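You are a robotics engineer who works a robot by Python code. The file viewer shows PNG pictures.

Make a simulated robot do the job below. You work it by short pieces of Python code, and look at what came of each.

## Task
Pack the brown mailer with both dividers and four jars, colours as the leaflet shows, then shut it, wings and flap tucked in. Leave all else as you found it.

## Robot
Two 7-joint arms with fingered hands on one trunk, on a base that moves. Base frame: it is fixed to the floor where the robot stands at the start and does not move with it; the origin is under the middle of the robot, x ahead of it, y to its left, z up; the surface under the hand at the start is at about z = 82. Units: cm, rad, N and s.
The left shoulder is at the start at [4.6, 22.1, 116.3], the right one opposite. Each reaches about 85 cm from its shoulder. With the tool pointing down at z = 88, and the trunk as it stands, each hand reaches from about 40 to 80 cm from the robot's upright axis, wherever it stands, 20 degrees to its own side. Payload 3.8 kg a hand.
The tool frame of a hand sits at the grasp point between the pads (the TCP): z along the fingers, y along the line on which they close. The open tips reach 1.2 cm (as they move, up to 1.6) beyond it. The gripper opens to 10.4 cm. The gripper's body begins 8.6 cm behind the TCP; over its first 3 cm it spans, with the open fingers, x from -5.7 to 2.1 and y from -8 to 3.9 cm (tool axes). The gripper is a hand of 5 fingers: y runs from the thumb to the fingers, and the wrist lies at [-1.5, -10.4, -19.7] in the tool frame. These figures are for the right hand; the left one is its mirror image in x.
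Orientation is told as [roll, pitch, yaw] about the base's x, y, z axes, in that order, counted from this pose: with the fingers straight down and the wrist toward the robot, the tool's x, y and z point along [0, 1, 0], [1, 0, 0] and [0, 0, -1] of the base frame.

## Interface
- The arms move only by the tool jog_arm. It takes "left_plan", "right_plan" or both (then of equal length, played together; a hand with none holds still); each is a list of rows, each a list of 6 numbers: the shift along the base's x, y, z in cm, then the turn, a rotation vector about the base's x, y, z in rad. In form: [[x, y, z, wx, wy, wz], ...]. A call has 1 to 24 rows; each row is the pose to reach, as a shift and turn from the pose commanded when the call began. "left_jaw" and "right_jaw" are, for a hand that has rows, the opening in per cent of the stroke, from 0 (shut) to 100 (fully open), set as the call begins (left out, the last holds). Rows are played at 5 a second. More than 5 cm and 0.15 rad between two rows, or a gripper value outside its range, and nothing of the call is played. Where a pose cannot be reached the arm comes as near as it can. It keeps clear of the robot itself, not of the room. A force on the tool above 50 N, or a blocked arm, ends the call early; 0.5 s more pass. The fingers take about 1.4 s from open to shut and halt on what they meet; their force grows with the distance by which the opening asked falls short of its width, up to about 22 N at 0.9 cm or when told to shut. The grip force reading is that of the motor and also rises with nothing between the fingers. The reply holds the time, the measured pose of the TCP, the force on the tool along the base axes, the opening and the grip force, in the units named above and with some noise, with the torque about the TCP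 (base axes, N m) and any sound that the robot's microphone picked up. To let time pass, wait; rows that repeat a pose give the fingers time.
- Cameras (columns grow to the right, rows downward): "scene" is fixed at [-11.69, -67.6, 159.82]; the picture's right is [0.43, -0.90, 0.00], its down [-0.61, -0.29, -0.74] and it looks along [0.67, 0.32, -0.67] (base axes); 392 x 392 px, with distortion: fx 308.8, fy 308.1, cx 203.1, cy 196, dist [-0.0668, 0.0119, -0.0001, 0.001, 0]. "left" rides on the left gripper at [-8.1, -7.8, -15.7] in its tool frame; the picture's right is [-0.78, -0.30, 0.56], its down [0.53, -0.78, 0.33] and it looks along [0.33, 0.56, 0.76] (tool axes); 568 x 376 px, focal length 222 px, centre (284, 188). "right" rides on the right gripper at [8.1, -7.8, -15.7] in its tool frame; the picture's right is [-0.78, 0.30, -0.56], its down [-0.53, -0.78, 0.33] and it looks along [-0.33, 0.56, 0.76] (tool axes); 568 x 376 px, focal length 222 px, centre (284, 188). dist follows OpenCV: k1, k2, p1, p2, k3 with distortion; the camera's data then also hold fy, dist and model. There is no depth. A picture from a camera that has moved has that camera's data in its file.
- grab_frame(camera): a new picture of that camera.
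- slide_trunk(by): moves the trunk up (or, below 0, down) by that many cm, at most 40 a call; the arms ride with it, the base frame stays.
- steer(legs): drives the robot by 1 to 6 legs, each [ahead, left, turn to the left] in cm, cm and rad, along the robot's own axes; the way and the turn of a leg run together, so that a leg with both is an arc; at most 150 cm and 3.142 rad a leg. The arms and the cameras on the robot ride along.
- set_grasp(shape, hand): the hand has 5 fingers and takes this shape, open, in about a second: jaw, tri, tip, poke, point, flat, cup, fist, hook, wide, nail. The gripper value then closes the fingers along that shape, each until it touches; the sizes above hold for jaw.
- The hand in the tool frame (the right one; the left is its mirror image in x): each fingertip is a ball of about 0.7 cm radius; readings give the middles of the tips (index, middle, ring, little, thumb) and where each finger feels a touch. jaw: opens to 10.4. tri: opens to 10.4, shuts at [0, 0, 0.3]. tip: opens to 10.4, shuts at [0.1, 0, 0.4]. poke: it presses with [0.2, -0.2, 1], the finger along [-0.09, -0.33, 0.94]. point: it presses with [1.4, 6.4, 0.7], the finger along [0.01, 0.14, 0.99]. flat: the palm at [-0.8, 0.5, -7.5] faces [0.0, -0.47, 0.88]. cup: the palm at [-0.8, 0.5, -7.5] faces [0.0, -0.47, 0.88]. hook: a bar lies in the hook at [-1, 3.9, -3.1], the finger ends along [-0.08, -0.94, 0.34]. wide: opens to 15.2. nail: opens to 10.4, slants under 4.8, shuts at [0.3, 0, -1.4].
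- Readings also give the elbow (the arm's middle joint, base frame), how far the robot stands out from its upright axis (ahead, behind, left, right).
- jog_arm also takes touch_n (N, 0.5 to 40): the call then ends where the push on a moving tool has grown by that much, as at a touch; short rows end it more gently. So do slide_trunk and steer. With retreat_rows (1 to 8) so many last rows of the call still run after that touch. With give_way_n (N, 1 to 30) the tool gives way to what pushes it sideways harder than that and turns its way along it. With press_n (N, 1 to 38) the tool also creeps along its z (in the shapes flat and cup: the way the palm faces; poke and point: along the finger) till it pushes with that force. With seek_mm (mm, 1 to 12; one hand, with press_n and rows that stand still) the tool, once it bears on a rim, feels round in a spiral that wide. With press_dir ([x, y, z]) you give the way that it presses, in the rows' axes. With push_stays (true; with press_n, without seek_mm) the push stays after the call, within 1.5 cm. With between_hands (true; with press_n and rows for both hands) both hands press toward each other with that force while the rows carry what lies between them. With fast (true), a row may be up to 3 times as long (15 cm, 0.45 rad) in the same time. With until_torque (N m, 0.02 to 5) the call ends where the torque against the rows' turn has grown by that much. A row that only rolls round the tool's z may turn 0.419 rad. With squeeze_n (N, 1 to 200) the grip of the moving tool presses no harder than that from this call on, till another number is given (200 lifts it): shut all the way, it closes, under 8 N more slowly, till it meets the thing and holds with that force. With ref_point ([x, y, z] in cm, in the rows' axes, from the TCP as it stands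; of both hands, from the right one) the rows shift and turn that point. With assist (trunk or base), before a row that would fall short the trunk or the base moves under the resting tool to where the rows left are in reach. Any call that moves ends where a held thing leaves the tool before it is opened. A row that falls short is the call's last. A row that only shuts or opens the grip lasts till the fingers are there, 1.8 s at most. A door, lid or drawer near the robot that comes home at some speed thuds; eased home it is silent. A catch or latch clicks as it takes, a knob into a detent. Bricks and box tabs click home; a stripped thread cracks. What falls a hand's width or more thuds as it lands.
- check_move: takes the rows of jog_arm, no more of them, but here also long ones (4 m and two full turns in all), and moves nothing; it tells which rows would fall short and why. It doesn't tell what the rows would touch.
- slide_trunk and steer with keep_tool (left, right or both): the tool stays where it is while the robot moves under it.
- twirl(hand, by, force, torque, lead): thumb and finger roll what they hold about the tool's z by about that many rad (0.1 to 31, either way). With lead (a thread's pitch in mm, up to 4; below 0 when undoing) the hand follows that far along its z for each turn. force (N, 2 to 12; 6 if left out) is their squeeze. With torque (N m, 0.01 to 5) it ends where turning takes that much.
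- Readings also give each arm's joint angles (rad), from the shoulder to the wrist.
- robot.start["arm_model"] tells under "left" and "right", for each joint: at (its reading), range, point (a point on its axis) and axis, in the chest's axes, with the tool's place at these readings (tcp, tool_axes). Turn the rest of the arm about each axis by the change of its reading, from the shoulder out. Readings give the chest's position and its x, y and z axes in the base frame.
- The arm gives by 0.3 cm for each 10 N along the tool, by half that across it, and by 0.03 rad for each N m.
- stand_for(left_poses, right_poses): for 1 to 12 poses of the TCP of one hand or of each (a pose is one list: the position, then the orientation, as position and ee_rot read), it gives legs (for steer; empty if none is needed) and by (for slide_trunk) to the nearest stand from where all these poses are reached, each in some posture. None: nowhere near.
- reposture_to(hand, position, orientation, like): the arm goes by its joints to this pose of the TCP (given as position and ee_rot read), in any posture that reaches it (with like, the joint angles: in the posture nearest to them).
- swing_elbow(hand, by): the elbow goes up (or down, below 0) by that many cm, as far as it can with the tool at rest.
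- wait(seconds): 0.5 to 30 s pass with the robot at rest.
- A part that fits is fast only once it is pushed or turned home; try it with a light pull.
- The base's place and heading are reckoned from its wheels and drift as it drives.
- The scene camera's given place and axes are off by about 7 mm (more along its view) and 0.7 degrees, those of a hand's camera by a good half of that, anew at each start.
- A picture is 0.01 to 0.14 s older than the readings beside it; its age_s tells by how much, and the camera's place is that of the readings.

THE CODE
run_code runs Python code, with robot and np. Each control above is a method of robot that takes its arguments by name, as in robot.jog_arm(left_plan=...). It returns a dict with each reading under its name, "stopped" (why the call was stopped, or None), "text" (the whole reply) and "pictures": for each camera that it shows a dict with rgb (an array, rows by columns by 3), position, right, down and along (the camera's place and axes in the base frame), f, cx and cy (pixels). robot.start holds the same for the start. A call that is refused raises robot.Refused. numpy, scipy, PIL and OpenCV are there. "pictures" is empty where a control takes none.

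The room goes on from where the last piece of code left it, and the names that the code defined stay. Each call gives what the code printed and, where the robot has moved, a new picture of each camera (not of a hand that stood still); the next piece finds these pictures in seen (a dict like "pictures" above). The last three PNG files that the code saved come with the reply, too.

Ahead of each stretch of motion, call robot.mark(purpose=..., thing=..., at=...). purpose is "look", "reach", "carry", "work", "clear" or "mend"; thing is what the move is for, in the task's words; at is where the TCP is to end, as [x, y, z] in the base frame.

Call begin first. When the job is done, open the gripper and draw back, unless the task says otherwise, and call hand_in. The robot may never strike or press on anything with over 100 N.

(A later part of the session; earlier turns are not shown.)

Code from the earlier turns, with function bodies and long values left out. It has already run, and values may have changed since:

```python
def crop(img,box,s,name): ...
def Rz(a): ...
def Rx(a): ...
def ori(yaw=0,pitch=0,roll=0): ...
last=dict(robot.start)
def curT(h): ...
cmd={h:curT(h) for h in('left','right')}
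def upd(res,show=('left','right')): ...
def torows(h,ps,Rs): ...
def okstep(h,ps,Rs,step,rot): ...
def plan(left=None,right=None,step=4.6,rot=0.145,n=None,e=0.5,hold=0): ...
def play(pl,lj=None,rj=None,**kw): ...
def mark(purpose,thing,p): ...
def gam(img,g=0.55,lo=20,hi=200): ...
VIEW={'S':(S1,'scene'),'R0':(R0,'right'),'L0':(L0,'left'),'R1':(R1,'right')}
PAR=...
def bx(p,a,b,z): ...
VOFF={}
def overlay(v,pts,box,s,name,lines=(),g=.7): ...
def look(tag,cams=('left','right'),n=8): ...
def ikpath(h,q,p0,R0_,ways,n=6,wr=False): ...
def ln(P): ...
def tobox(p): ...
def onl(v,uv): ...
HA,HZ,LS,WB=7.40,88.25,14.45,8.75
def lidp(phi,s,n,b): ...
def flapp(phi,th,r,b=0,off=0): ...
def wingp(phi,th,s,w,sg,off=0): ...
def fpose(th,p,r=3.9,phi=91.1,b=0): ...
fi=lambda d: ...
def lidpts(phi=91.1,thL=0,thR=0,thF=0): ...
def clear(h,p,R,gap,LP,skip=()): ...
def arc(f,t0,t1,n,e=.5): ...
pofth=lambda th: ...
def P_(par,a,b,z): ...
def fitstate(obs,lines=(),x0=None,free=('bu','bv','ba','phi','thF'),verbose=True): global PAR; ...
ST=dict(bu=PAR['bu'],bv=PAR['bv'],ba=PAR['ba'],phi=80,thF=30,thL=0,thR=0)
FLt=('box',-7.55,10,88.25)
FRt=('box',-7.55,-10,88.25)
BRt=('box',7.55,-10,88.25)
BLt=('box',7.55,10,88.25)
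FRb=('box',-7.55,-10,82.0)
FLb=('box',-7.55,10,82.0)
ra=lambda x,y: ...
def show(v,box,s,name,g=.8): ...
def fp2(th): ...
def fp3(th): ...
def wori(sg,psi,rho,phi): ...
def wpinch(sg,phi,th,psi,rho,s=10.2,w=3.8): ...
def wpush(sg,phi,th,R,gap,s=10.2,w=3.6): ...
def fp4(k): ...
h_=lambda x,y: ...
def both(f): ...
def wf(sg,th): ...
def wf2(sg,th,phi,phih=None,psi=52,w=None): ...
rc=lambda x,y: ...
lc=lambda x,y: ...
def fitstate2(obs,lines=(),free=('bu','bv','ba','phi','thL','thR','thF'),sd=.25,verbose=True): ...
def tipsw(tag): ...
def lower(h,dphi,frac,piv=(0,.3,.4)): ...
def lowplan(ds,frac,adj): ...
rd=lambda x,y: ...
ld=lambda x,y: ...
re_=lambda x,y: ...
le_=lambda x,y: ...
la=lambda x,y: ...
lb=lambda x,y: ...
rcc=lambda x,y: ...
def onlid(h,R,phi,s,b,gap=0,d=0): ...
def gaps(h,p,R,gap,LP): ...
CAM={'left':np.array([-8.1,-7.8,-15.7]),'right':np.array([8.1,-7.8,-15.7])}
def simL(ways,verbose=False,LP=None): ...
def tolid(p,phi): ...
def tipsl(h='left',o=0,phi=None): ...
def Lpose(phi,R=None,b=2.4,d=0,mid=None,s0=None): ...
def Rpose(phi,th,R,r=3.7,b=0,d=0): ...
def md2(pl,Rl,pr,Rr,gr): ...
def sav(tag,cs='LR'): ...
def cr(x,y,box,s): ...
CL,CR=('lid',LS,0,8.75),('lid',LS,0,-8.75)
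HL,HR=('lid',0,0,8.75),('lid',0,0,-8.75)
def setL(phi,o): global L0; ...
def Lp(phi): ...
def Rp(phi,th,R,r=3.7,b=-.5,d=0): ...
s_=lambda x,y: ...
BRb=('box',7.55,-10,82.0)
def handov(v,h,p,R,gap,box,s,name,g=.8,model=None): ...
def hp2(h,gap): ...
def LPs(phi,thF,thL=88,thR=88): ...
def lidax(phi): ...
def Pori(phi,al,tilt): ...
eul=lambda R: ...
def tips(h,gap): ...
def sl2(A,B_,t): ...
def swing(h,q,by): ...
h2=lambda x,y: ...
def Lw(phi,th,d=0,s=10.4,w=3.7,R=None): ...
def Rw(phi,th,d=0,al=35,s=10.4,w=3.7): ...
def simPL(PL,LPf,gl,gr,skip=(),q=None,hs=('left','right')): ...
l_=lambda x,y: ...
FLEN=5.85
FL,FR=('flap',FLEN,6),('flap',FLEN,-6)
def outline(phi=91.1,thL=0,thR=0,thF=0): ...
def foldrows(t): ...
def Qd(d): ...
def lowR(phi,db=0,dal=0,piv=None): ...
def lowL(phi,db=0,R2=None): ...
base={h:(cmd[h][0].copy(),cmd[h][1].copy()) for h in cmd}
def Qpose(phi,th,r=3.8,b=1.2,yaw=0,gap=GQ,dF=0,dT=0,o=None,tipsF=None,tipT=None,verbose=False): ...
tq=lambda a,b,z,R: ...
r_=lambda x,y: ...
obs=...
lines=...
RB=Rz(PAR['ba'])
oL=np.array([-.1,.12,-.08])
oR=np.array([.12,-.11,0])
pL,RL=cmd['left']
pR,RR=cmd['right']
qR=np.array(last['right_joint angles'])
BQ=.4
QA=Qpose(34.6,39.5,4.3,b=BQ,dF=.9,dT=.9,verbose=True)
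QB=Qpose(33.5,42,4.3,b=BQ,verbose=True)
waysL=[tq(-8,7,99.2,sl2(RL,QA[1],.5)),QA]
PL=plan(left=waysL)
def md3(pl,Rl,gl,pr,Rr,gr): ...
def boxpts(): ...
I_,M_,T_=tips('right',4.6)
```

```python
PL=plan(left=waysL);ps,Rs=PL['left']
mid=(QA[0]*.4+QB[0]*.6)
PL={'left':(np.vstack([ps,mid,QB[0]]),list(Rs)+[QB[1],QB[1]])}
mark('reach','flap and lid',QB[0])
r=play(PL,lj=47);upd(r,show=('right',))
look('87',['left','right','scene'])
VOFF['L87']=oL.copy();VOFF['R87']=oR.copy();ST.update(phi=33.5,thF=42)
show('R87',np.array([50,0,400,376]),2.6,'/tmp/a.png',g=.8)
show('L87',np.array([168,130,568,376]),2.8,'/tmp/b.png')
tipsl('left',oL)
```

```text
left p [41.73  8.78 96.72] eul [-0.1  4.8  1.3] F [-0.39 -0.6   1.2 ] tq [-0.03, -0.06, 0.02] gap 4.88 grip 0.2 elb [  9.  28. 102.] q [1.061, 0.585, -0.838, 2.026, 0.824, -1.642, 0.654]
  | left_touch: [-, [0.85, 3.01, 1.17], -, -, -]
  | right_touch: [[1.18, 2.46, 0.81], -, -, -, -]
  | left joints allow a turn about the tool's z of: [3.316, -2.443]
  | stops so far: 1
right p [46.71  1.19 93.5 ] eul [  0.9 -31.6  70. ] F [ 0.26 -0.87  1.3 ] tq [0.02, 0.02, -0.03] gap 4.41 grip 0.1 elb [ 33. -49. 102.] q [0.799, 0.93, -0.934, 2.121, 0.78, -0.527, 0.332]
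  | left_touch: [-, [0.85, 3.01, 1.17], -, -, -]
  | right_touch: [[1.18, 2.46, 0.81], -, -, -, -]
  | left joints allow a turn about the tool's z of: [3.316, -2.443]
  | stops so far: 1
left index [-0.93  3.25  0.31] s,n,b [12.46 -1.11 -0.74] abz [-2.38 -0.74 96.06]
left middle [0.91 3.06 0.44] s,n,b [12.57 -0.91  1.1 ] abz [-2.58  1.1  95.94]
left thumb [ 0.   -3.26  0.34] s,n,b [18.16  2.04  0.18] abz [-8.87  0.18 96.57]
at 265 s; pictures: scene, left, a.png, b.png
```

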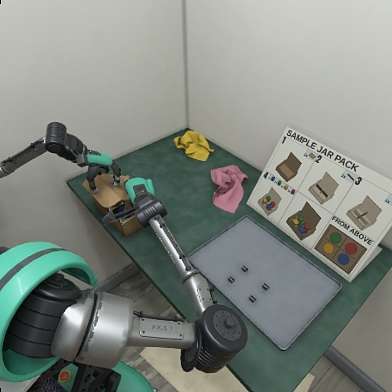

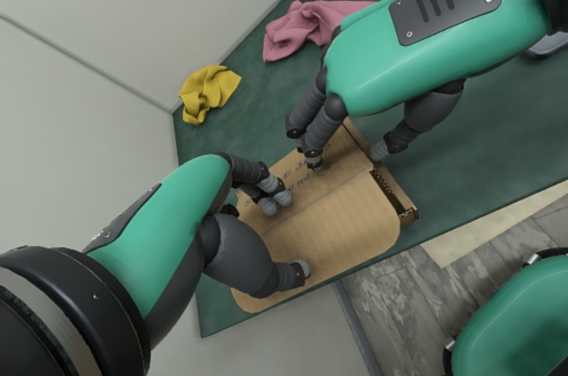

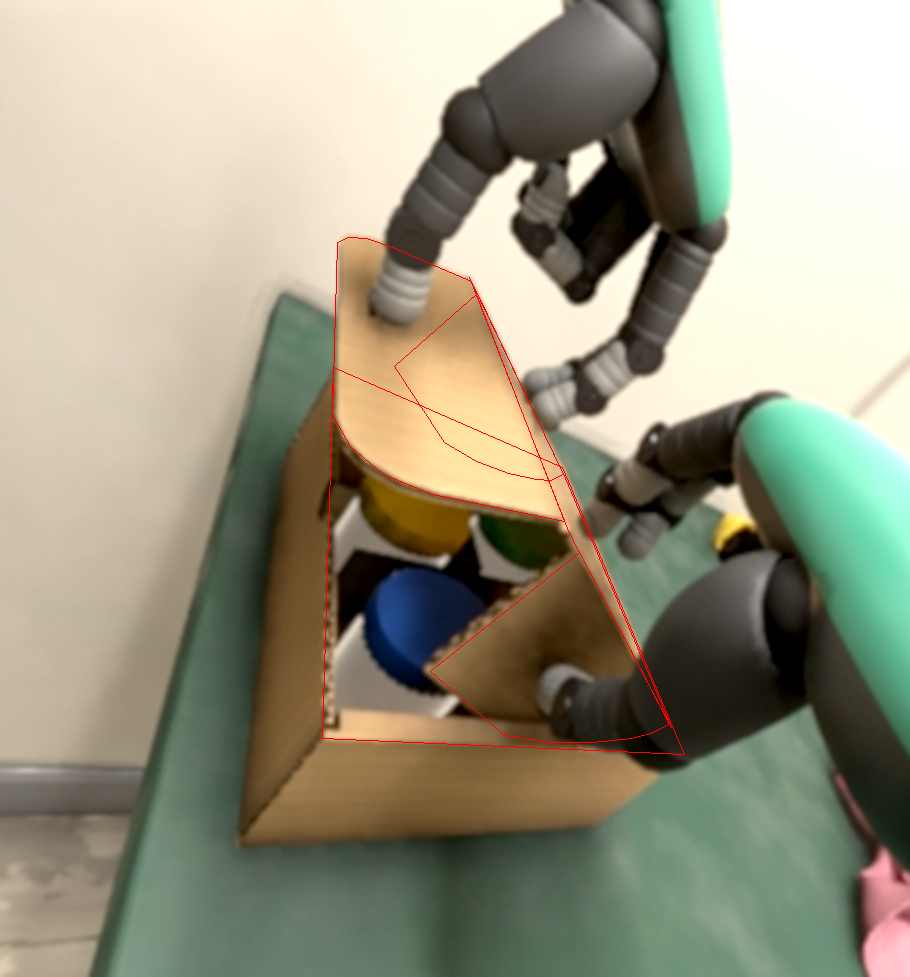

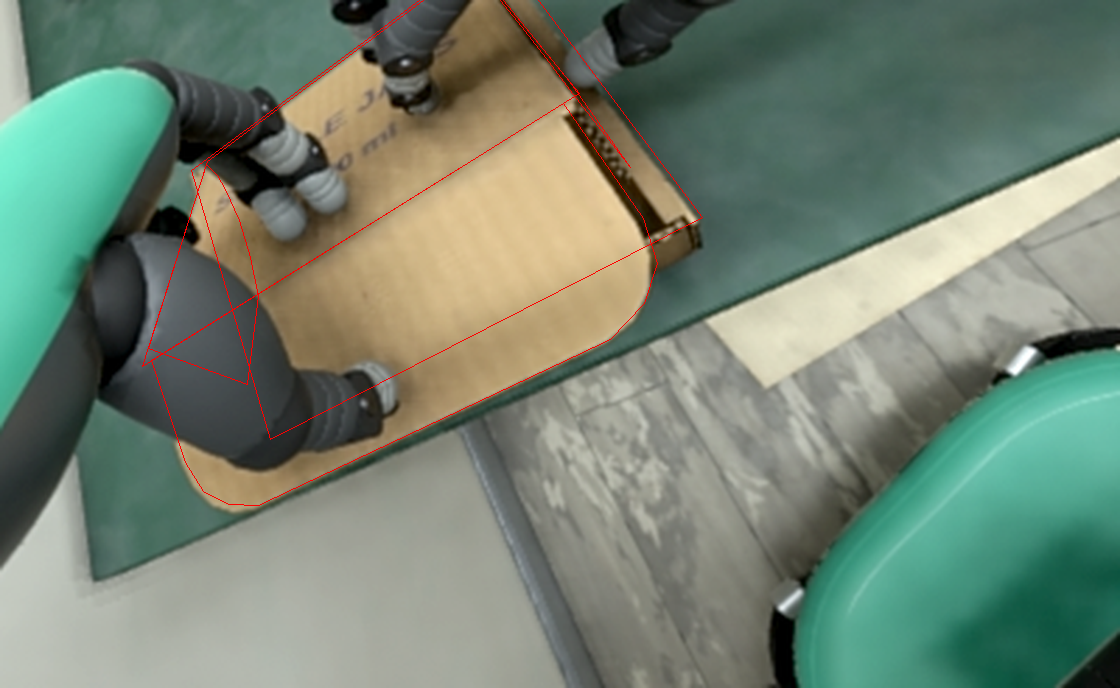

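```python
pR,RR=cmd['right'];qR=np.array(last['right_joint angles'])
IL,ML,THL=np.array(last['left_fingertips'])[[0,1,4]]
IR,MR,THR=np.array(last['right_fingertips'])[[0,1,4]]
RS=RB@ori(94,14,7)
ti=lambda a,b,z,R:(bx(PAR,a,b,z)-R@IR-oR,R)
waysR=[ti(1.4,-5.9,96,RR),ti(7.5,-4.5,94.8,sl2(RR,RS,.6)),ti(9.6,-1,90.3,RS),ti(8.9,.2,87.3,RS),ti(8.35,.3,86.9,RS)]
PLr=plan(right=waysR);n=len(PLr['right'][0])
def Q2(phi,th,r,**k): return Qpose(phi,th,r,b=BQ,tipsF=ML*[0,1,1],tipT=THL,**k)
Lr=[Q2(np.interp(i,[0,1],[32.5,31.5]),np.interp(i,[0,1],[46,50]),4.3) for i in range(n)]
PL={'left':(np.array([x[0] for x in Lr]),[x[1] for x in Lr]),'right':PLr['right']}
simPL(PL,lambda i:LPs(32,50),4.9,4.6,hs=('right',))
print([md3(a,A,4.9,b,B_,4.6)[0] for a,A,b,B_ in zip(*PL['left'],*PL['right'])],cmd['left'][0],Lr[0][0],Lr[1][0],eul(Lr[1][1]),[okstep(h,*PL[h],4.6,.148) for h in PL])
print(robot.check_move(**{h+'_plan':torows(h,*PL[h]) for h in PL})['text'].split('\n')[0])
```

```text
r 0 [ 1.4 -8.7 94.6] (1.4, 'ttip', 'wr') [ 0.86  0.96 -0.95  2.08  0.92 -0.49  0.25] 0.0 e [ 34. -50. 103.] w [ 44. -18. 106.]
r 1 [ 3.8 -8.6 94.6] (1.9, 'ttip', 'lid') [ 0.95  0.91 -0.95  1.92  1.31 -0.57 -0.13] 0.0 e [ 35. -48. 104.] w [ 48. -18. 107.]
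r 2 [ 6.5 -8.  94.3] (2.7, 'ttip', 'lid') [ 1.02  0.79 -0.92  1.7   1.56 -0.75 -0.44] 0.0 e [ 37. -45. 103.] w [ 53. -17. 108.]
r 3 [ 8.7 -7.  93.6] (3.2, 'ttip', 'lid') [ 1.11  0.65 -0.92  1.45  1.68 -0.95 -0.65] 0.0 e [ 39. -40. 104.] w [ 58. -14. 108.]
r 4 [10.5 -4.7 91. ] (2.7, 'ttip', 'lid') [ 1.2   0.45 -0.95  1.11  1.73 -1.1  -0.85] 0.0 e [ 39. -34. 105.] w [ 62. -11. 107.]
r 5 [10.5 -3.1 88.2] (1.1, 'tip', 'box') [ 1.22  0.35 -0.96  0.94  1.74 -1.13 -0.96] 0.0 e [ 39. -31. 105.] w [ 63.  -8. 104.]
r 6 [ 9.5 -2.6 86.3] (0.0, 'tip', 'box') [ 1.18  0.34 -0.98  0.96  1.72 -1.09 -0.96] 0.0 e [ 39. -31. 104.] w [ 62.  -8. 103.]
[3.9, 5.1, 6.6, 8.0, 9.4, 9.8, 9.2] [41.59  8.89 96.71] [41.38  8.98 96.4 ] [41.24  8.98 96.01] [ 0. -4.  1.] [True, True]
every row is in reach
at 265 s; pictures: scene
```

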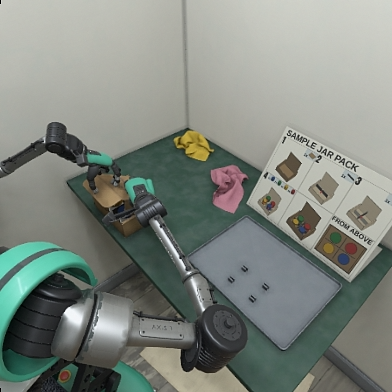

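```python
waysR=[ti(1.4,-5.9,96,RR),ti(7.5,-4.5,94.8,sl2(RR,RS,.6)),ti(9.7,-1,90.3,RS),ti(9.3,.2,87.4,RS),ti(8.42,.3,86.9,RS)]
PLr=plan(right=waysR,n=10,e=.7);ps,Rs=PLr['right'];ps=np.vstack([pR,ps]);Rs=[RR]+list(Rs);n=len(ps)
Lr=[Q2(np.interp(i,[0,2],[32.7,31.5]),np.interp(i,[0,2],[45,49]),4.3) for i in range(n)]
PL={'left':(np.array([x[0] for x in Lr]),[x[1] for x in Lr]),'right':(ps,Rs)}
print([okstep(h,*PL[h],4.6,.148) for h in PL],[clear('right',p+oR,R,4.6,LPs(32,50))[0] for p,R in zip(ps,Rs)])
mark('reach','back wall of the mailer',ps[-1])
r=play(PL)
look('88',['left','right','scene'])
VOFF['L88']=oL.copy();VOFF['R88']=oR.copy();ST.update(phi=31.5,thF=49)
show('R88',np.array([0,0,400,376]),2.6,'/tmp/a.png',g=.8)
show('L88',np.array([168,60,568,376]),2.8,'/tmp/b.png')
tipsl('left',oL);tipsl('right',oR)
```

```text
[True, True] [0.6, 1.1, 1.5, 1.9, 2.5, 3.1, 3.1, 2.8, 1.6, 1.0, 0.1]
left p [41.26  8.99 95.95] eul [ 0.1 -3.8  1.3] F [ 1.36 -0.4   1.2 ] tq [0.03, -0.03, 0.02] gap 4.87 grip 0.1 elb [  6.  29. 101.] q [0.958, 0.675, -0.831, 2.159, 0.703, -1.501, 0.695]
right p [56.7   6.65 85.98] eul [  6.5 -13.5  95.3] F [ 0.84 -0.19  0.4 ] tq [0.01, 0.01, -0.01] gap 4.49 grip 0.2 elb [ 39. -32. 105.] q [1.234, 0.372, -1.1, 0.965, 1.826, -1.038, -0.967]
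  | left_touch: [-, [0.7, 3.06, 1.19], -, -, [-0.21, -3.39, 1.07]]
  | right_touch: [[1.77, 3.71, -0.86], -, -, -, -]
  | left joints allow a turn about the tool's z of: [3.665, -2.094]
  | right joints allow a turn about the tool's z of: [2.793, -0.349]
  | stops so far: 1
left index [-0.93  3.25  0.31] s,n,b [12.62 -1.09 -0.52] abz [-2.79 -0.52 95.77]
left middle [0.91 3.06 0.44] s,n,b [12.7  -0.87  1.32] abz [-2.98  1.32 95.63]
left thumb [ 0.   -3.26  0.34] s,n,b [17.92  2.7   0.41] abz [-9.29  0.41 95.32]
right index [0.86 3.03 0.44] s,n,b [-1.86  1.08  0.44] abz [ 8.42  0.44 86.36]
right middle [-0.88  2.96  0.37] s,n,b [-3.41  0.29  0.52] abz [10.16  0.52 86.22]
right thumb [ 0.02 -3.13  0.34] s,n,b [-3.69  1.64 -5.48] abz [ 9.69 -5.48 84.92]
at 268 s; pictures: scene, right, left, a.png, b.png
```

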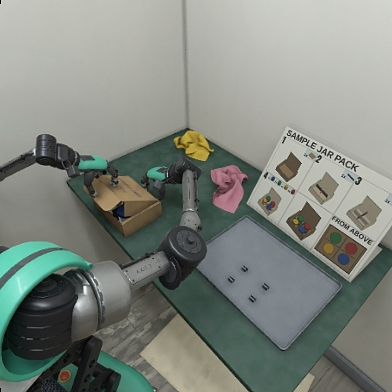

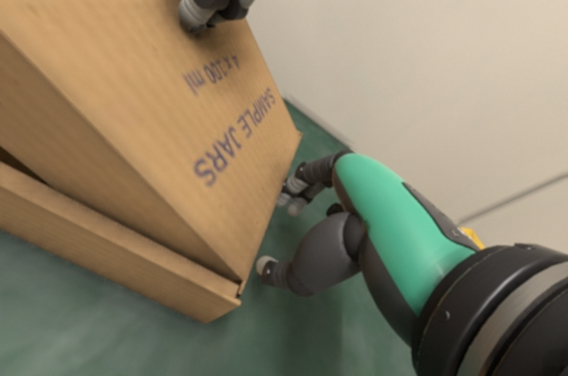

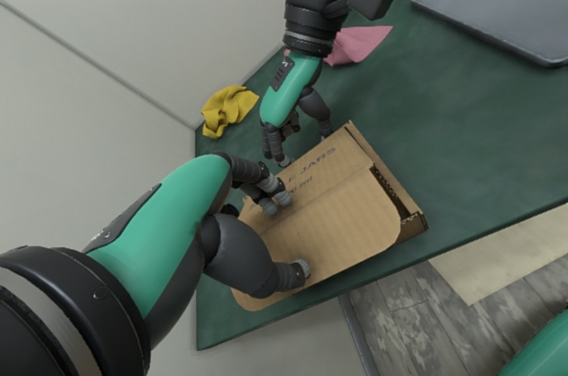

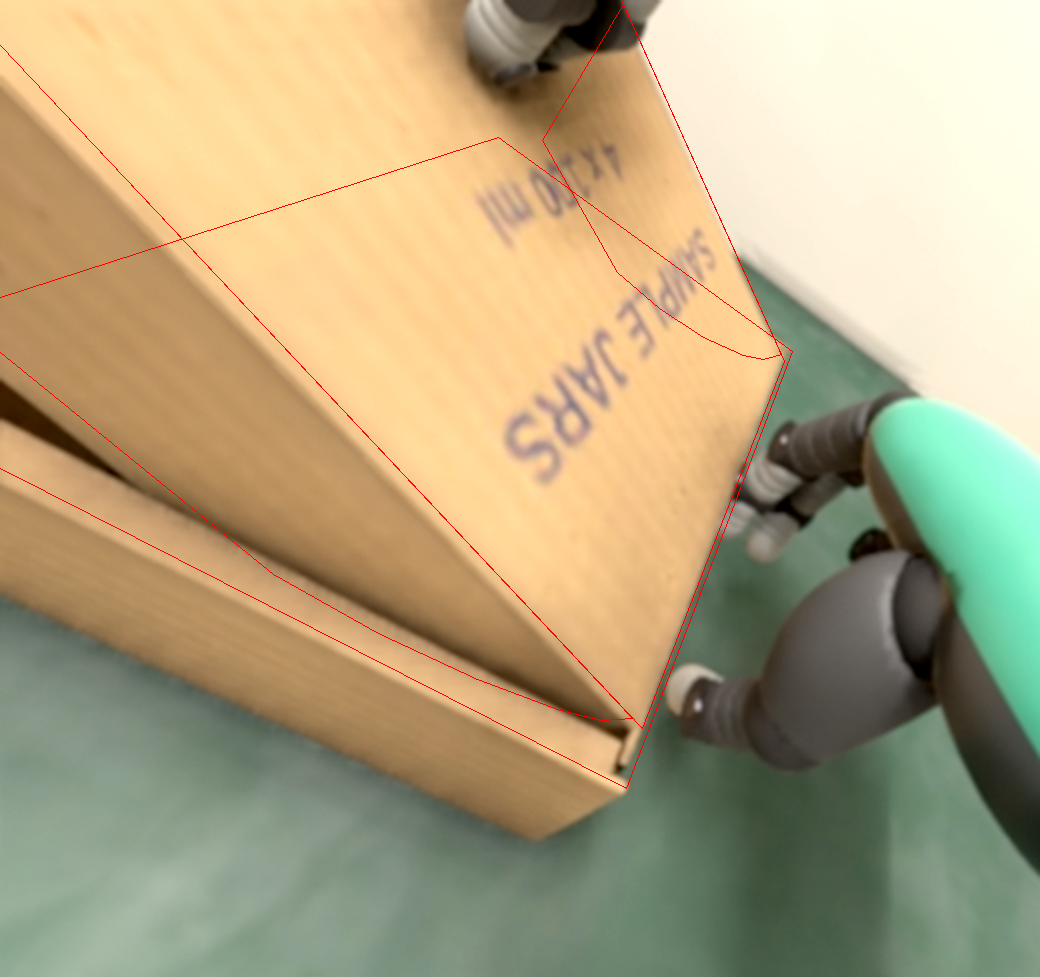

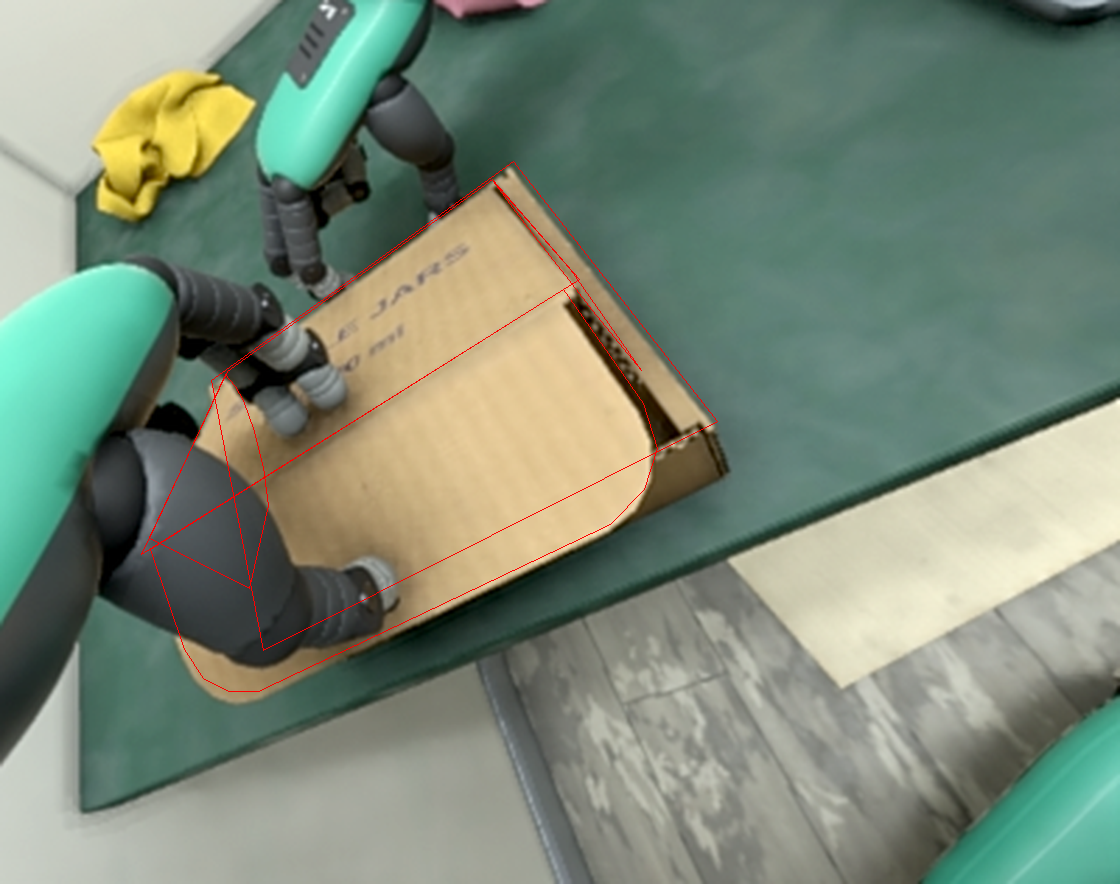

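```python
r_=lambda x,y:cr(x,y,(0,0),2.6);l_=lambda x,y:cr(x,y,(168,60),2.8)
obs=[('R88',BRt,r_(627,790)),('R88',BRb,r_(538,840)),('R88',BLt,r_(787,350)),('L88',BRt,l_(511,168)),('L88',FRt,l_(712,427)),('L88',FRb,l_(729,473)),('L88',CR,l_(580,287))]
lines=[('R88',FRt,BRt,r_(*p)) for p in[(10,478),(300,632)]]+[('R88',FRb,BRb,r_(10,598))]+[('L88',FL,FR,l_(*p)) for p in[(290,682),(580,545)]]+[('L88',CL,CR,l_(*p)) for p in[(300,462),(500,338)]]
fitstate2(obs,lines,free=('bu','bv','ba','phi','thF'))
show('L88',np.array([200,100,460,330]),4,'/tmp/b.png')
tipsl('left',VOFF['L88']);tipsl('right',VOFF['R88'])
def toflap(p,phi,th):
    s,n_,b=tolid(p,phi);t_=np.radians(th);ds=s-LS
    return np.array([ds*np.cos(t_)+n_*np.sin(t_),ds*np.sin(t_)-n_*np.cos(t_),b])
pm,Rm=curT('left');print('thumb r,off,b',toflap(pm+VOFF['L88']+Rm@THL,ST['phi'],ST['thF']))
```

```text
{'bu': 47.15, 'bv': 8.9, 'ba': 1.7, 'phi': 31.42, 'thF': 50.9, 'thL': 88.0, 'thR': 87.58} {'L88': array([-0.07, -0.02,  0.17]), 'R88': array([0.07, 0.02, 0.06])} [-0.3  0.  -0.2  0.4  0.8  0.2 -0.2 -0.   0.6 -0.4  0.8 -0.3 -1.2  0.5 -1.3  1.8  0.5 -0.5  0.4 -0.4  0.3] sd [0.19 0.18 0.13 0.26 6.51]
left index [-0.93  3.25  0.31] s,n,b [12.68 -1.37 -0.71] abz [-2.7  -0.71 96.03]
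left middle [0.91 3.06 0.44] s,n,b [12.74 -1.16  1.14] abz [-2.87  1.14 95.89]
left thumb [ 0.   -3.26  0.34] s,n,b [17.97  2.4   0.27] abz [-9.19  0.27 95.57]
right index [0.86 3.03 0.44] s,n,b [-1.85  1.01  0.45] abz [ 8.45  0.45 86.42]
right middle [-0.88  2.96  0.37] s,n,b [-3.41  0.23  0.52] abz [10.19  0.52 86.28]
right thumb [ 0.02 -3.13  0.34] s,n,b [-3.65  1.6  -5.48] abz [ 9.68 -5.48 84.98]
thumb r,off,b [4.09 1.22 0.27]
at 268 s; pictures: b.png
```

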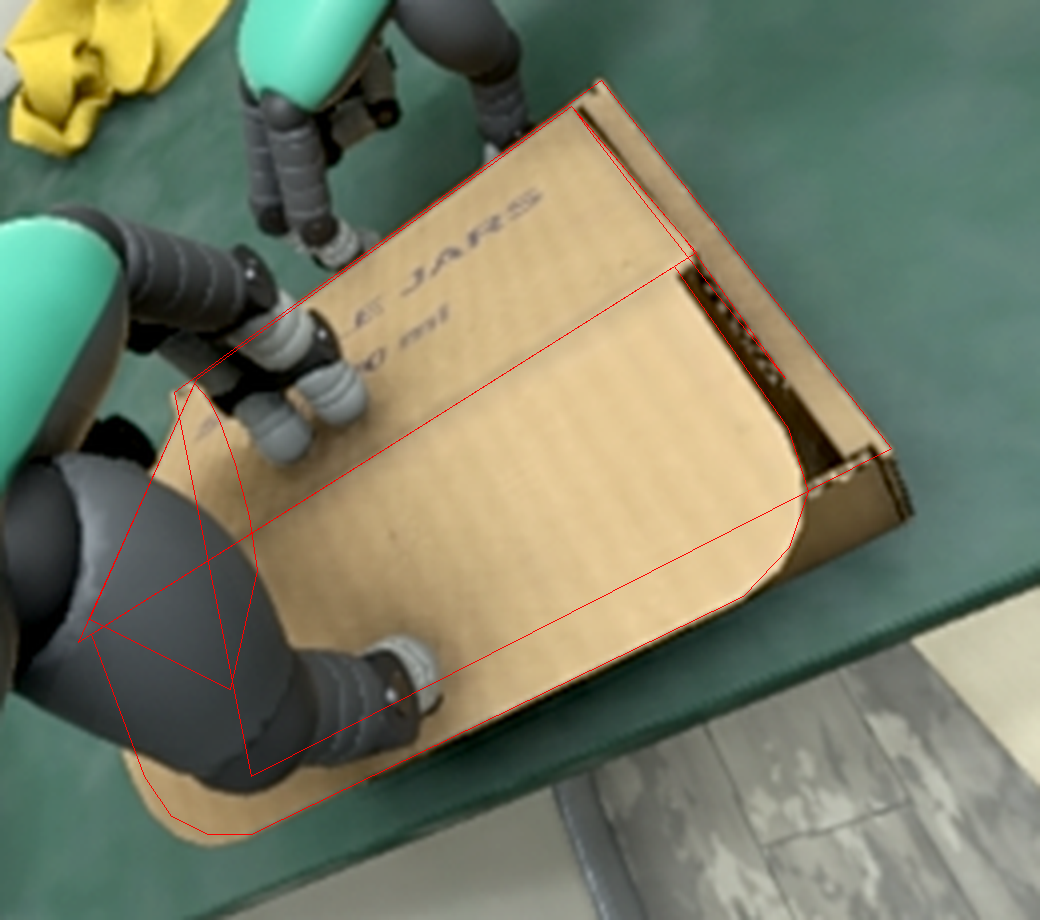

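```python
RB=Rz(PAR['ba']);BOXP=boxpts();oL=np.array([-.1,.05,0.])
BQ=.3
rows=[(31.3,53,4.27),(31,60,4.2),(30.6,69,4.13),(30.2,79,4.05),(29.7,89,3.96),(29.2,98,3.88),(28.7,105,3.8),(28.3,109,3.77),(28.2,110.5,3.75)]
Lr=[Q2(*x,verbose=(i in(3,8))) for i,x in enumerate(rows)]
PL={'left':(np.array([x[0] for x in Lr]),[x[1] for x in Lr])}
simPL(PL,lambda i:LPs(*rows[i][:2]),4.9,4.6,skip=('tip','ttip'))
ok=okstep('left',*PL['left'],4.6,.148);print(ok,cmd['left'][0],Lr[0][0])
if ok:
    mark('work','flap of the lid',PL['left'][0][-1])
    r=play(PL,touch_n=14);upd(r,show=('right',))
    look('89',['left','right','scene'])
    VOFF['L89']=oL.copy();VOFF['R89']=VOFF['R88'].copy();ST.update(phi=28.5,thF=106)
    show('L89',np.array([200,100,500,376]),3.6,'/tmp/b.png')
    crop(gam(VIEW['L89'][0]['rgb'],.65),np.array([200,100,500,376]),3.6,'/tmp/a.png')
    show('S89',np.array([70,140,190,250]),8,'/tmp/c.png')
    tipsl('left',oL);tipsl('right',VOFF['R88'])
```

```text
pitch 19.3 finger [11.98 -0.95  0.3 ] thumb abz [-8.47  0.3  93.1 ]
pitch 22.1 finger [ 9.91 -0.95  0.3 ] thumb abz [-6.78  0.3  91.49]
l 0 [-6.1  0.3 95.8] (1.0, 'fing', 'lid') [ 0.92  0.7  -0.83  2.19  0.65 -1.46  0.72] 0.0 e [  5.  29. 101.] w [ 29.  10. 114.]
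l 1 [-6.   0.3 95.4] (1.0, 'fing', 'lid') [ 0.88  0.74 -0.83  2.23  0.58 -1.38  0.74] 0.0 e [  4.  30. 101.] w [ 27.  10. 113.]
l 2 [-5.8  0.3 95. ] (1.0, 'fing', 'lid') [ 0.82  0.77 -0.84  2.27  0.48 -1.29  0.77] 0.0 e [  2.  30. 100.] w [ 26.  10. 111.]
l 3 [-5.5  0.3 94.5] (1.0, 'fing', 'lid') [ 0.76  0.8  -0.84  2.29  0.39 -1.21  0.8 ] 0.0 e [  1.  30. 100.] w [ 25.  10. 110.]
l 4 [-5.1  0.3 94. ] (1.0, 'thumb', 'flap') [ 0.73  0.8  -0.85  2.29  0.32 -1.15  0.82] 0.0 e [ 0. 30. 99.] w [ 25.  10. 108.]
l 5 [-4.6  0.3 93.6] (0.9, 'thumb', 'flap') [ 0.72  0.8  -0.86  2.27  0.29 -1.12  0.82] 0.0 e [ 0. 29. 99.] w [ 25.  10. 108.]
l 6 [-4.2  0.3 93.3] (0.8, 'thumb', 'flap') [ 0.72  0.79 -0.86  2.25  0.29 -1.12  0.82] 0.0 e [ 1. 29. 99.] w [ 26.  10. 107.]
l 7 [-4.   0.3 93.1] (0.8, 'thumb', 'flap') [ 0.73  0.78 -0.86  2.24  0.29 -1.12  0.81] 0.0 e [ 1. 29. 99.] w [ 26.  10. 107.]
l 8 [-3.9  0.3 93. ] (0.8, 'thumb', 'flap') [ 0.73  0.77 -0.87  2.24  0.3  -1.12  0.81] 0.0 e [ 1. 29. 99.] w [ 26.  10. 107.]
True [41.24  8.98 96.05] [41.18  8.97 95.76]
left p [43.22  9.01 93.03] eul [  0.2 -21.6   1.6] F [-3.57  0.22  2.9 ] tq [0.03, 0.08, -0.01] gap 5.04 grip 0.1 elb [ 1. 29. 99.] q [0.747, 0.777, -0.878, 2.238, 0.309, -1.131, 0.813]
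  | left_touch: [-, -, -, -, [-0.12, -2.86, 0.64]]
  | right_touch: [[1.61, 3.7, -0.85], -, -, -, -]
  | left joints allow a turn about the tool's z of: [4.014, -1.571]
  | stops so far: 1
right p [56.79  6.64 86.19] eul [  6.5 -13.5  95.2] F [ 2.17  0.27 -0.1 ] tq [0.0, 0.04, -0.07] gap 4.52 grip 0.0 elb [ 39. -32. 105.] q [1.234, 0.372, -1.1, 0.963, 1.826, -1.038, -0.965]
  | left_touch: [-, -, -, -, [-0.12, -2.86, 0.64]]
  | right_touch: [[1.61, 3.7, -0.85], -, -, -, -]
  | left joints allow a turn about the tool's z of: [4.014, -1.571]
  | stops so far: 1
left index [-0.93  3.25  0.31] s,n,b [10.   -1.04 -0.65] abz [-0.89 -0.65 93.94]
left middle [0.94 3.17 0.44] s,n,b [ 9.95 -0.9   1.22] abz [-0.91  1.22 93.79]
left thumb [ 0.   -3.26  0.34] s,n,b [14.15  3.97  0.29] abz [-6.93  0.29 91.51]
right index [0.78 2.98 0.39] s,n,b [-1.85  0.81  0.39] abz [ 8.64  0.39 86.66]
right middle [-0.88  2.96  0.37] s,n,b [-3.38  0.17  0.51] abz [10.28  0.51 86.49]
right thumb [ 0.02 -3.13  0.34] s,n,b [-3.54  1.56 -5.49] abz [ 9.76 -5.49 85.19]
at 271 s; pictures: scene, left, b.png, a.png, c.png
```

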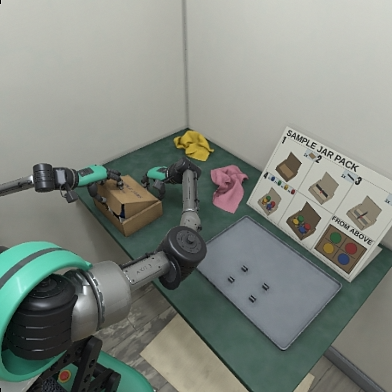

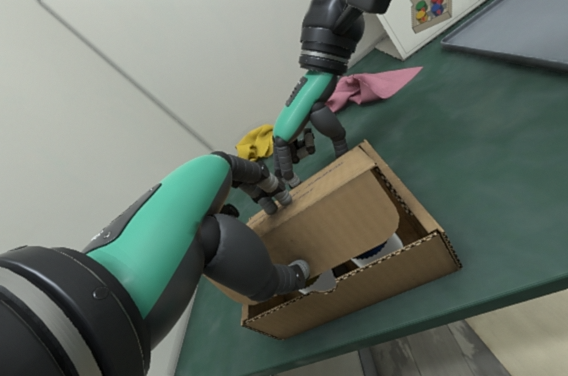

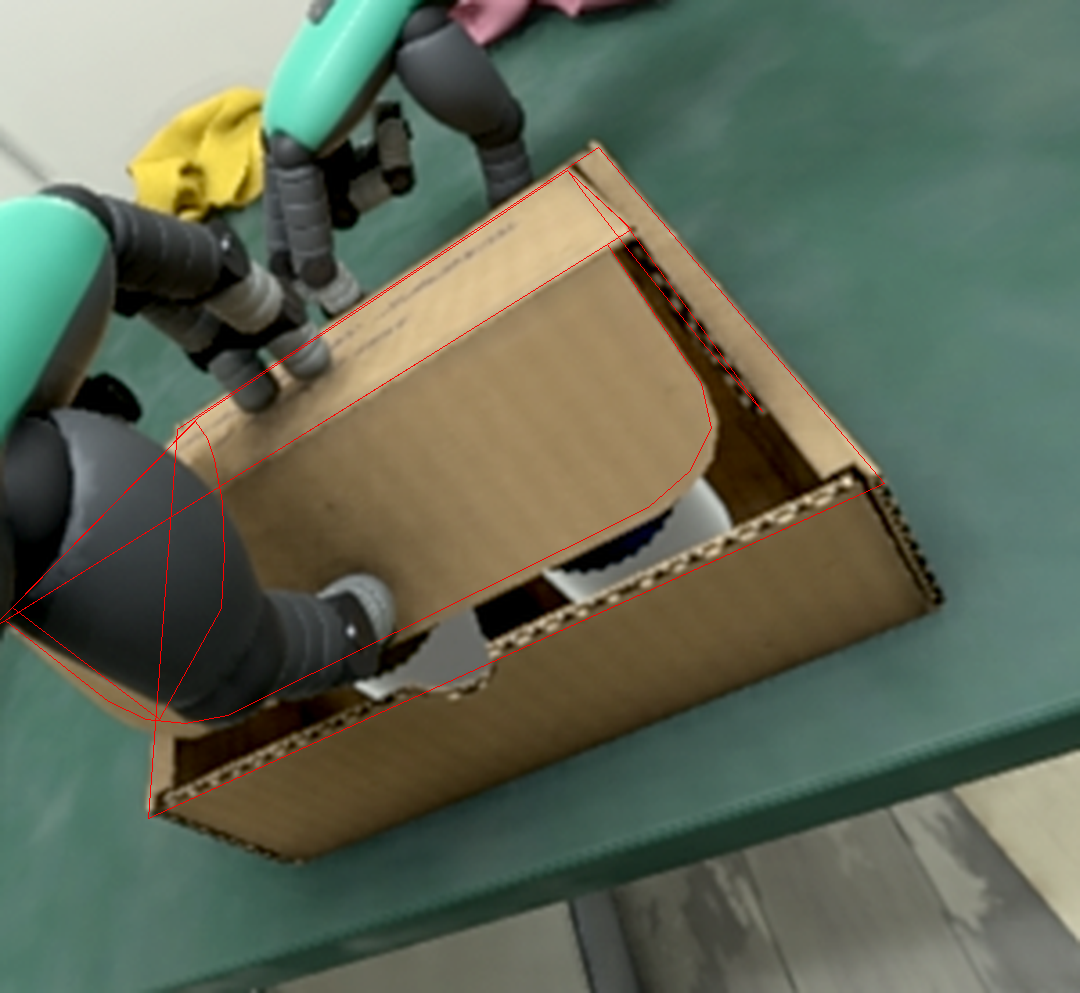

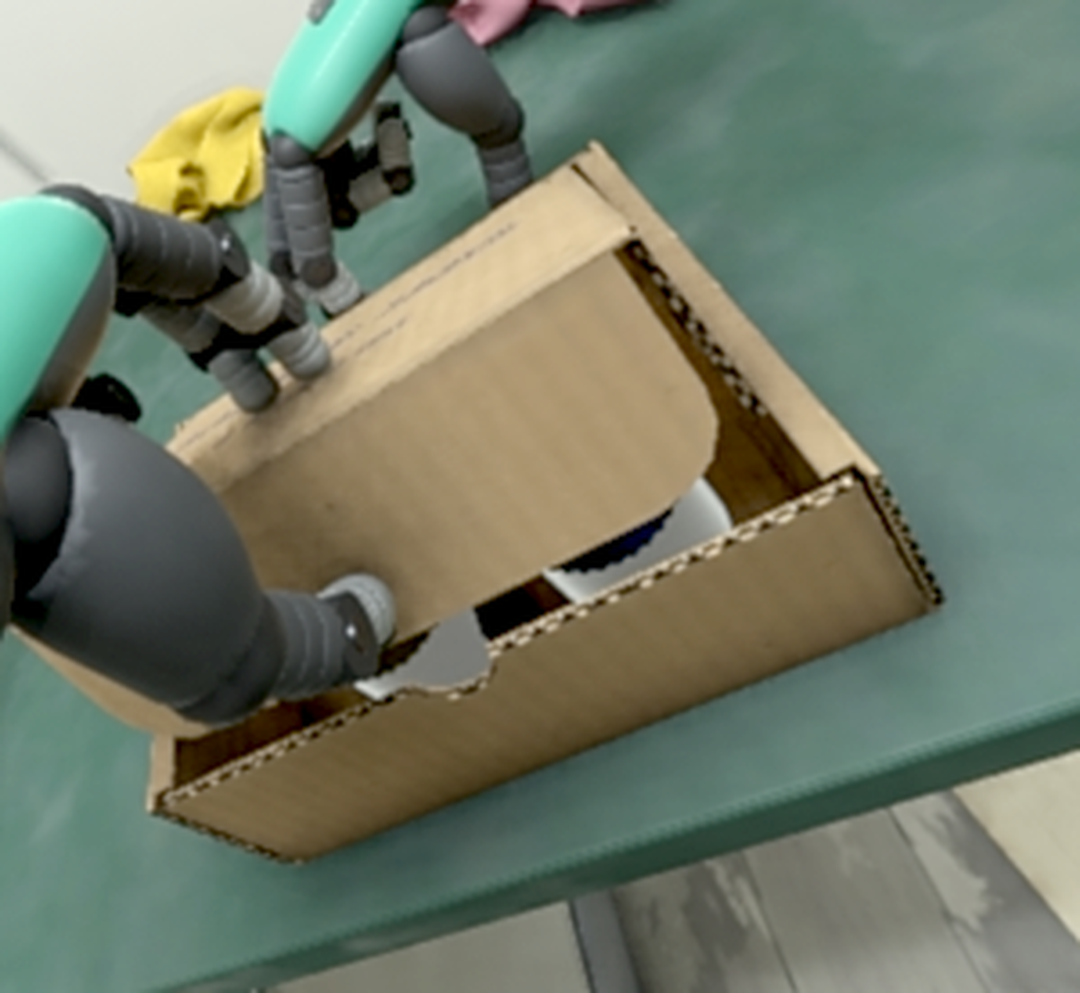

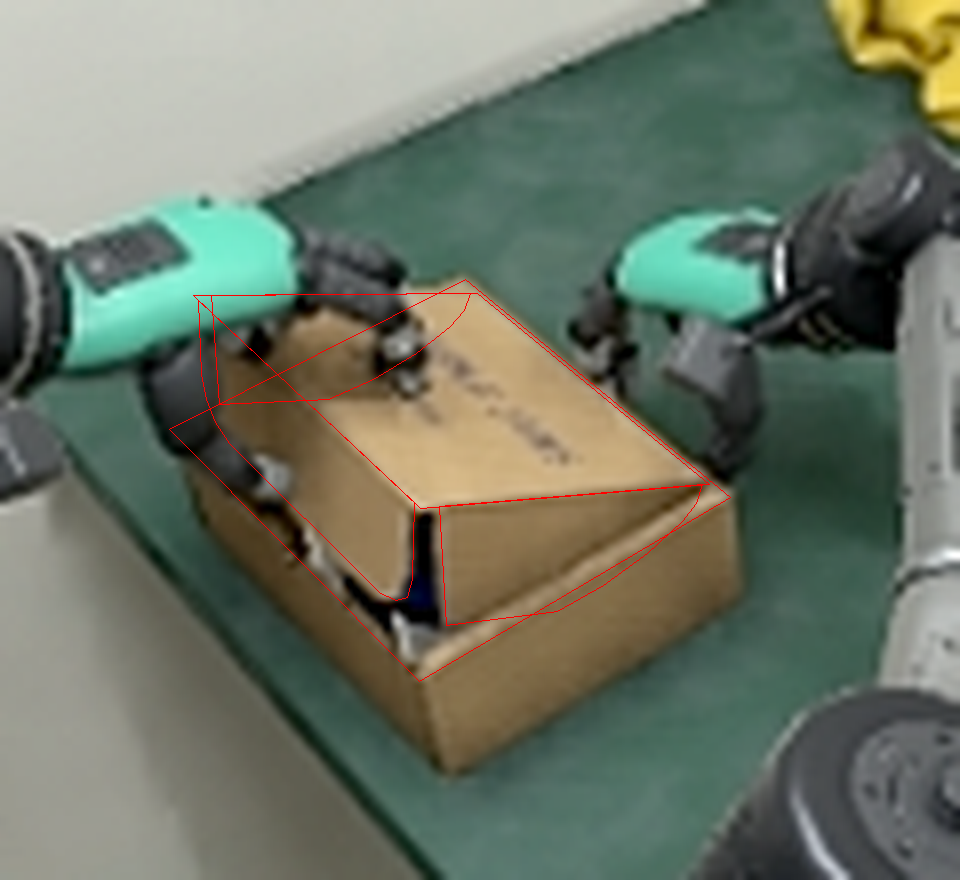

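```python
l_=lambda x,y:cr(x,y,(200,100),3.6);s_=lambda x,y:cr(x,y,(70,140),8)
obs=[('L89',FRt,l_(879,474)),('L89',FRb,l_(942,602)),('L89',FLt,l_(148,810)),('L89',FLb,l_(298,862)),('L89',BRt,l_(595,142)),('L89',CR,l_(634,233)),('L89',('wr',11.75,5.4),l_(765,413))]
lines=[('L89',FL,FR,l_(*p)) for p in[(480,603),(560,565),(640,524)]]+[('L89',CL,CR,l_(*p)) for p in[(300,440),(500,318)]]+[('L89',('flap',0,-8.28),('flap',3.6,-8.28),l_(*p)) for p in[(625,268),(700,380)]]
fitstate2(obs,lines,free=('bu','bv','ba','phi','thF'),sd=.08)
print('tip',tobox(flapp(ST['phi'],ST['thF'],FLEN)))
pm,Rm=curT('left');THL=np.array(last['left_fingertips'])[4];print('thumb r,off,b',toflap(pm+VOFF['L89']+Rm@THL,ST['phi'],ST['thF']));tipsl('left',VOFF['L89'])
ex=[(bx(PAR,-7.1,8.9,88.25),bx(PAR,-7.1,-8.9,88.25))]
overlay('L89',[],np.array([290,150,470,300]),6,'/tmp/a.png',outline(ST['phi'],88,88,ST['thF'])+ln([bx(PAR,*k[1:]) for k in(FLt,FRt,BRt,BLt)])+ex,.65)
for th in (100,103,106,109):
    print(th,[ (tobox(flapp(f,th,FLEN))[[0,2]]).round(2) for f in (28.5,24,21,18)])
```

```text
{'bu': 47.49, 'bv': 8.83, 'ba': 1.71, 'phi': 27.44, 'thF': 102.04, 'thL': 88.0, 'thR': 87.58} {'L89': array([ 0.  , -0.  ,  0.01])} [-0.4 -0.3  1.1  0.6  0.5 -0.4 -1.9  0.5  0.2  0.4  0.3  0.2 -1.  -0.9  0.   0.3 -0.3 -0.4  0.1 -0.   0.2] sd [0.09 0.08 0.15 0.16 0.49]
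tip [-6.98 -0.   89.27]
thumb r,off,b [3.73 0.78 0.31]
left index [-0.93  3.25  0.31] s,n,b [10.19 -1.12 -0.63] abz [-1.13 -0.63 93.94]
left middle [0.94 3.17 0.44] s,n,b [10.15 -0.98  1.24] abz [-1.15  1.24 93.8 ]
left thumb [ 0.   -3.26  0.34] s,n,b [14.44  3.81  0.31] abz [-7.17  0.31 91.52]
100 [array([-7.16, 89.6 ]), array([-7.22, 88.45]), array([-7.21, 87.69]), array([-7.16, 86.92])]
103 [array([-6.86, 89.51]), array([-6.92, 88.38]), array([-6.9 , 87.64]), array([-6.85, 86.89])]
106 [array([-6.57, 89.43]), array([-6.61, 88.33]), array([-6.6, 87.6]), array([-6.55, 86.87])]
109 [array([-6.26, 89.38]), array([-6.31, 88.3 ]), array([-6.29, 87.58]), array([-6.24, 86.87])]
at 271 s; pictures: a.png
```

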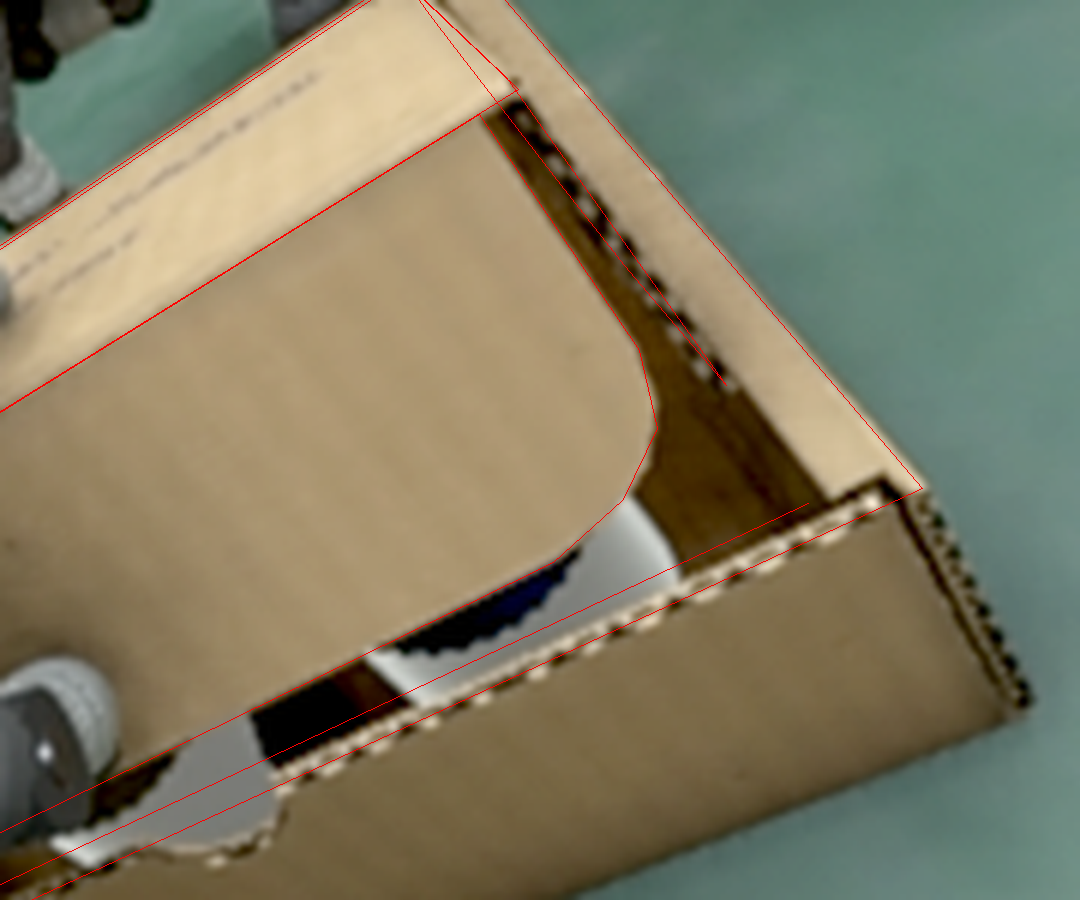

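```python
RB=Rz(PAR['ba']);BOXP=boxpts();oL=VOFF['L89'].copy()
base['left']=(cmd['left'][0].copy(),cmd['left'][1].copy());PH0=ST['phi']
def rigL(phi,da=0):
    p,R=base['left'];H=bx(PAR,HA,0,HZ)-oL;Q=Qd(PH0-phi)
    return H+Q@(p+RB@np.array([da,0,0])-H),Q@R
rows=[(27.2,.2),(26.2,.28),(24.5,.28),(22.5,.28),(20.5,.28),(19,.25),(18.3,.2)]
Lr=[rigL(*x) for x in rows];PL={'left':(np.array([x[0] for x in Lr]),[x[1] for x in Lr])}
simPL(PL,lambda i:{'box':BOXP},4.9,4.6)
mark('work','flap of the lid',PL['left'][0][-1])
r=play(PL,touch_n=6);upd(r,show=('right',))
look('90',['left','right','scene'])
VOFF['L90']=oL.copy();VOFF['R90']=VOFF['R88'].copy();ST.update(phi=18.5,thF=105)
show('L90',np.array([200,100,500,376]),3.6,'/tmp/b.png')
crop(gam(VIEW['L90'][0]['rgb'],.65),np.array([200,100,500,376]),3.6,'/tmp/a.png')
tipsl('left',oL)
```

```text
l 0 [-3.9  0.3 93. ] (2.8, 'ttip', 'box') [ 0.74  0.78 -0.88  2.23  0.29 -1.11  0.82] 0.0 e [ 1. 29. 99.] w [ 26.  10. 107.]
l 1 [-3.9  0.3 92.8] (2.6, 'ttip', 'box') [ 0.72  0.78 -0.88  2.24  0.27 -1.09  0.83] 0.0 e [ 1. 29. 99.] w [ 26.  10. 107.]
l 2 [-4.1  0.3 92.5] (2.2, 'ttip', 'box') [ 0.69  0.79 -0.88  2.25  0.21 -1.06  0.85] 0.0 e [-0. 29. 98.] w [ 26.  10. 106.]
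l 3 [-4.2  0.3 92. ] (1.8, 'ttip', 'box') [ 0.65  0.81 -0.88  2.25  0.15 -1.01  0.88] 0.0 e [-1. 29. 98.] w [ 25.  10. 105.]
l 4 [-4.3  0.3 91.6] (1.4, 'ttip', 'box') [ 0.62  0.82 -0.88  2.26  0.09 -0.97  0.91] 0.0 e [-2. 29. 98.] w [ 24.  10. 104.]
l 5 [-4.5  0.3 91.3] (1.1, 'ttip', 'box') [ 0.58  0.82 -0.88  2.26  0.03 -0.94  0.93] 0.0 e [-2. 29. 98.] w [ 24.  10. 103.]
l 6 [-4.5  0.3 91.2] (1.0, 'ttip', 'box') [ 0.57  0.83 -0.87  2.26  0.01 -0.92  0.94] 0.0 e [-3. 29. 98.] w [ 24.  10. 103.]
left p [42.83  9.04 91.05] eul [ -0.2 -30.8   1.6] F [-2.32  0.1   2.3 ] tq [0.01, 0.07, -0.02] gap 4.9 grip 0.2 elb [-3. 29. 98.] q [0.565, 0.829, -0.869, 2.267, 0.017, -0.922, 0.937]
  | left_touch: [-, -, -, -, [0.0, -2.77, 0.66]]
  | right_touch: [[1.63, 3.77, -0.97], -, -, -, -]
  | left joints allow a turn about the tool's z of: [5.061, -1.745]
  | stops so far: 1
right p [56.78  6.6  86.14] eul [  6.6 -13.5  95.2] F [ 3.36  0.02 -0.2 ] tq [0.01, 0.0, -0.11] gap 4.61 grip 0.0 elb [ 39. -32. 105.] q [1.232, 0.375, -1.1, 0.969, 1.826, -1.037, -0.962]
  | left_touch: [-, -, -, -, [0.0, -2.77, 0.66]]
  | right_touch: [[1.63, 3.77, -0.97], -, -, -, -]
  | left joints allow a turn about the tool's z of: [5.061, -1.745]
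  | stops so far: 1
left index [-0.93  3.25  0.31] s,n,b [ 9.97 -1.1  -0.59] abz [-1.71 -0.59 92.45]
left middle [0.94 3.17 0.44] s,n,b [ 9.92 -0.95  1.28] abz [-1.7   1.28 92.3 ]
left thumb [-0.07 -3.21  0.32] s,n,b [14.17  3.8   0.28] abz [-7.25  0.28 89.14]
at 273 s; pictures: scene, left, b.png, a.png
```

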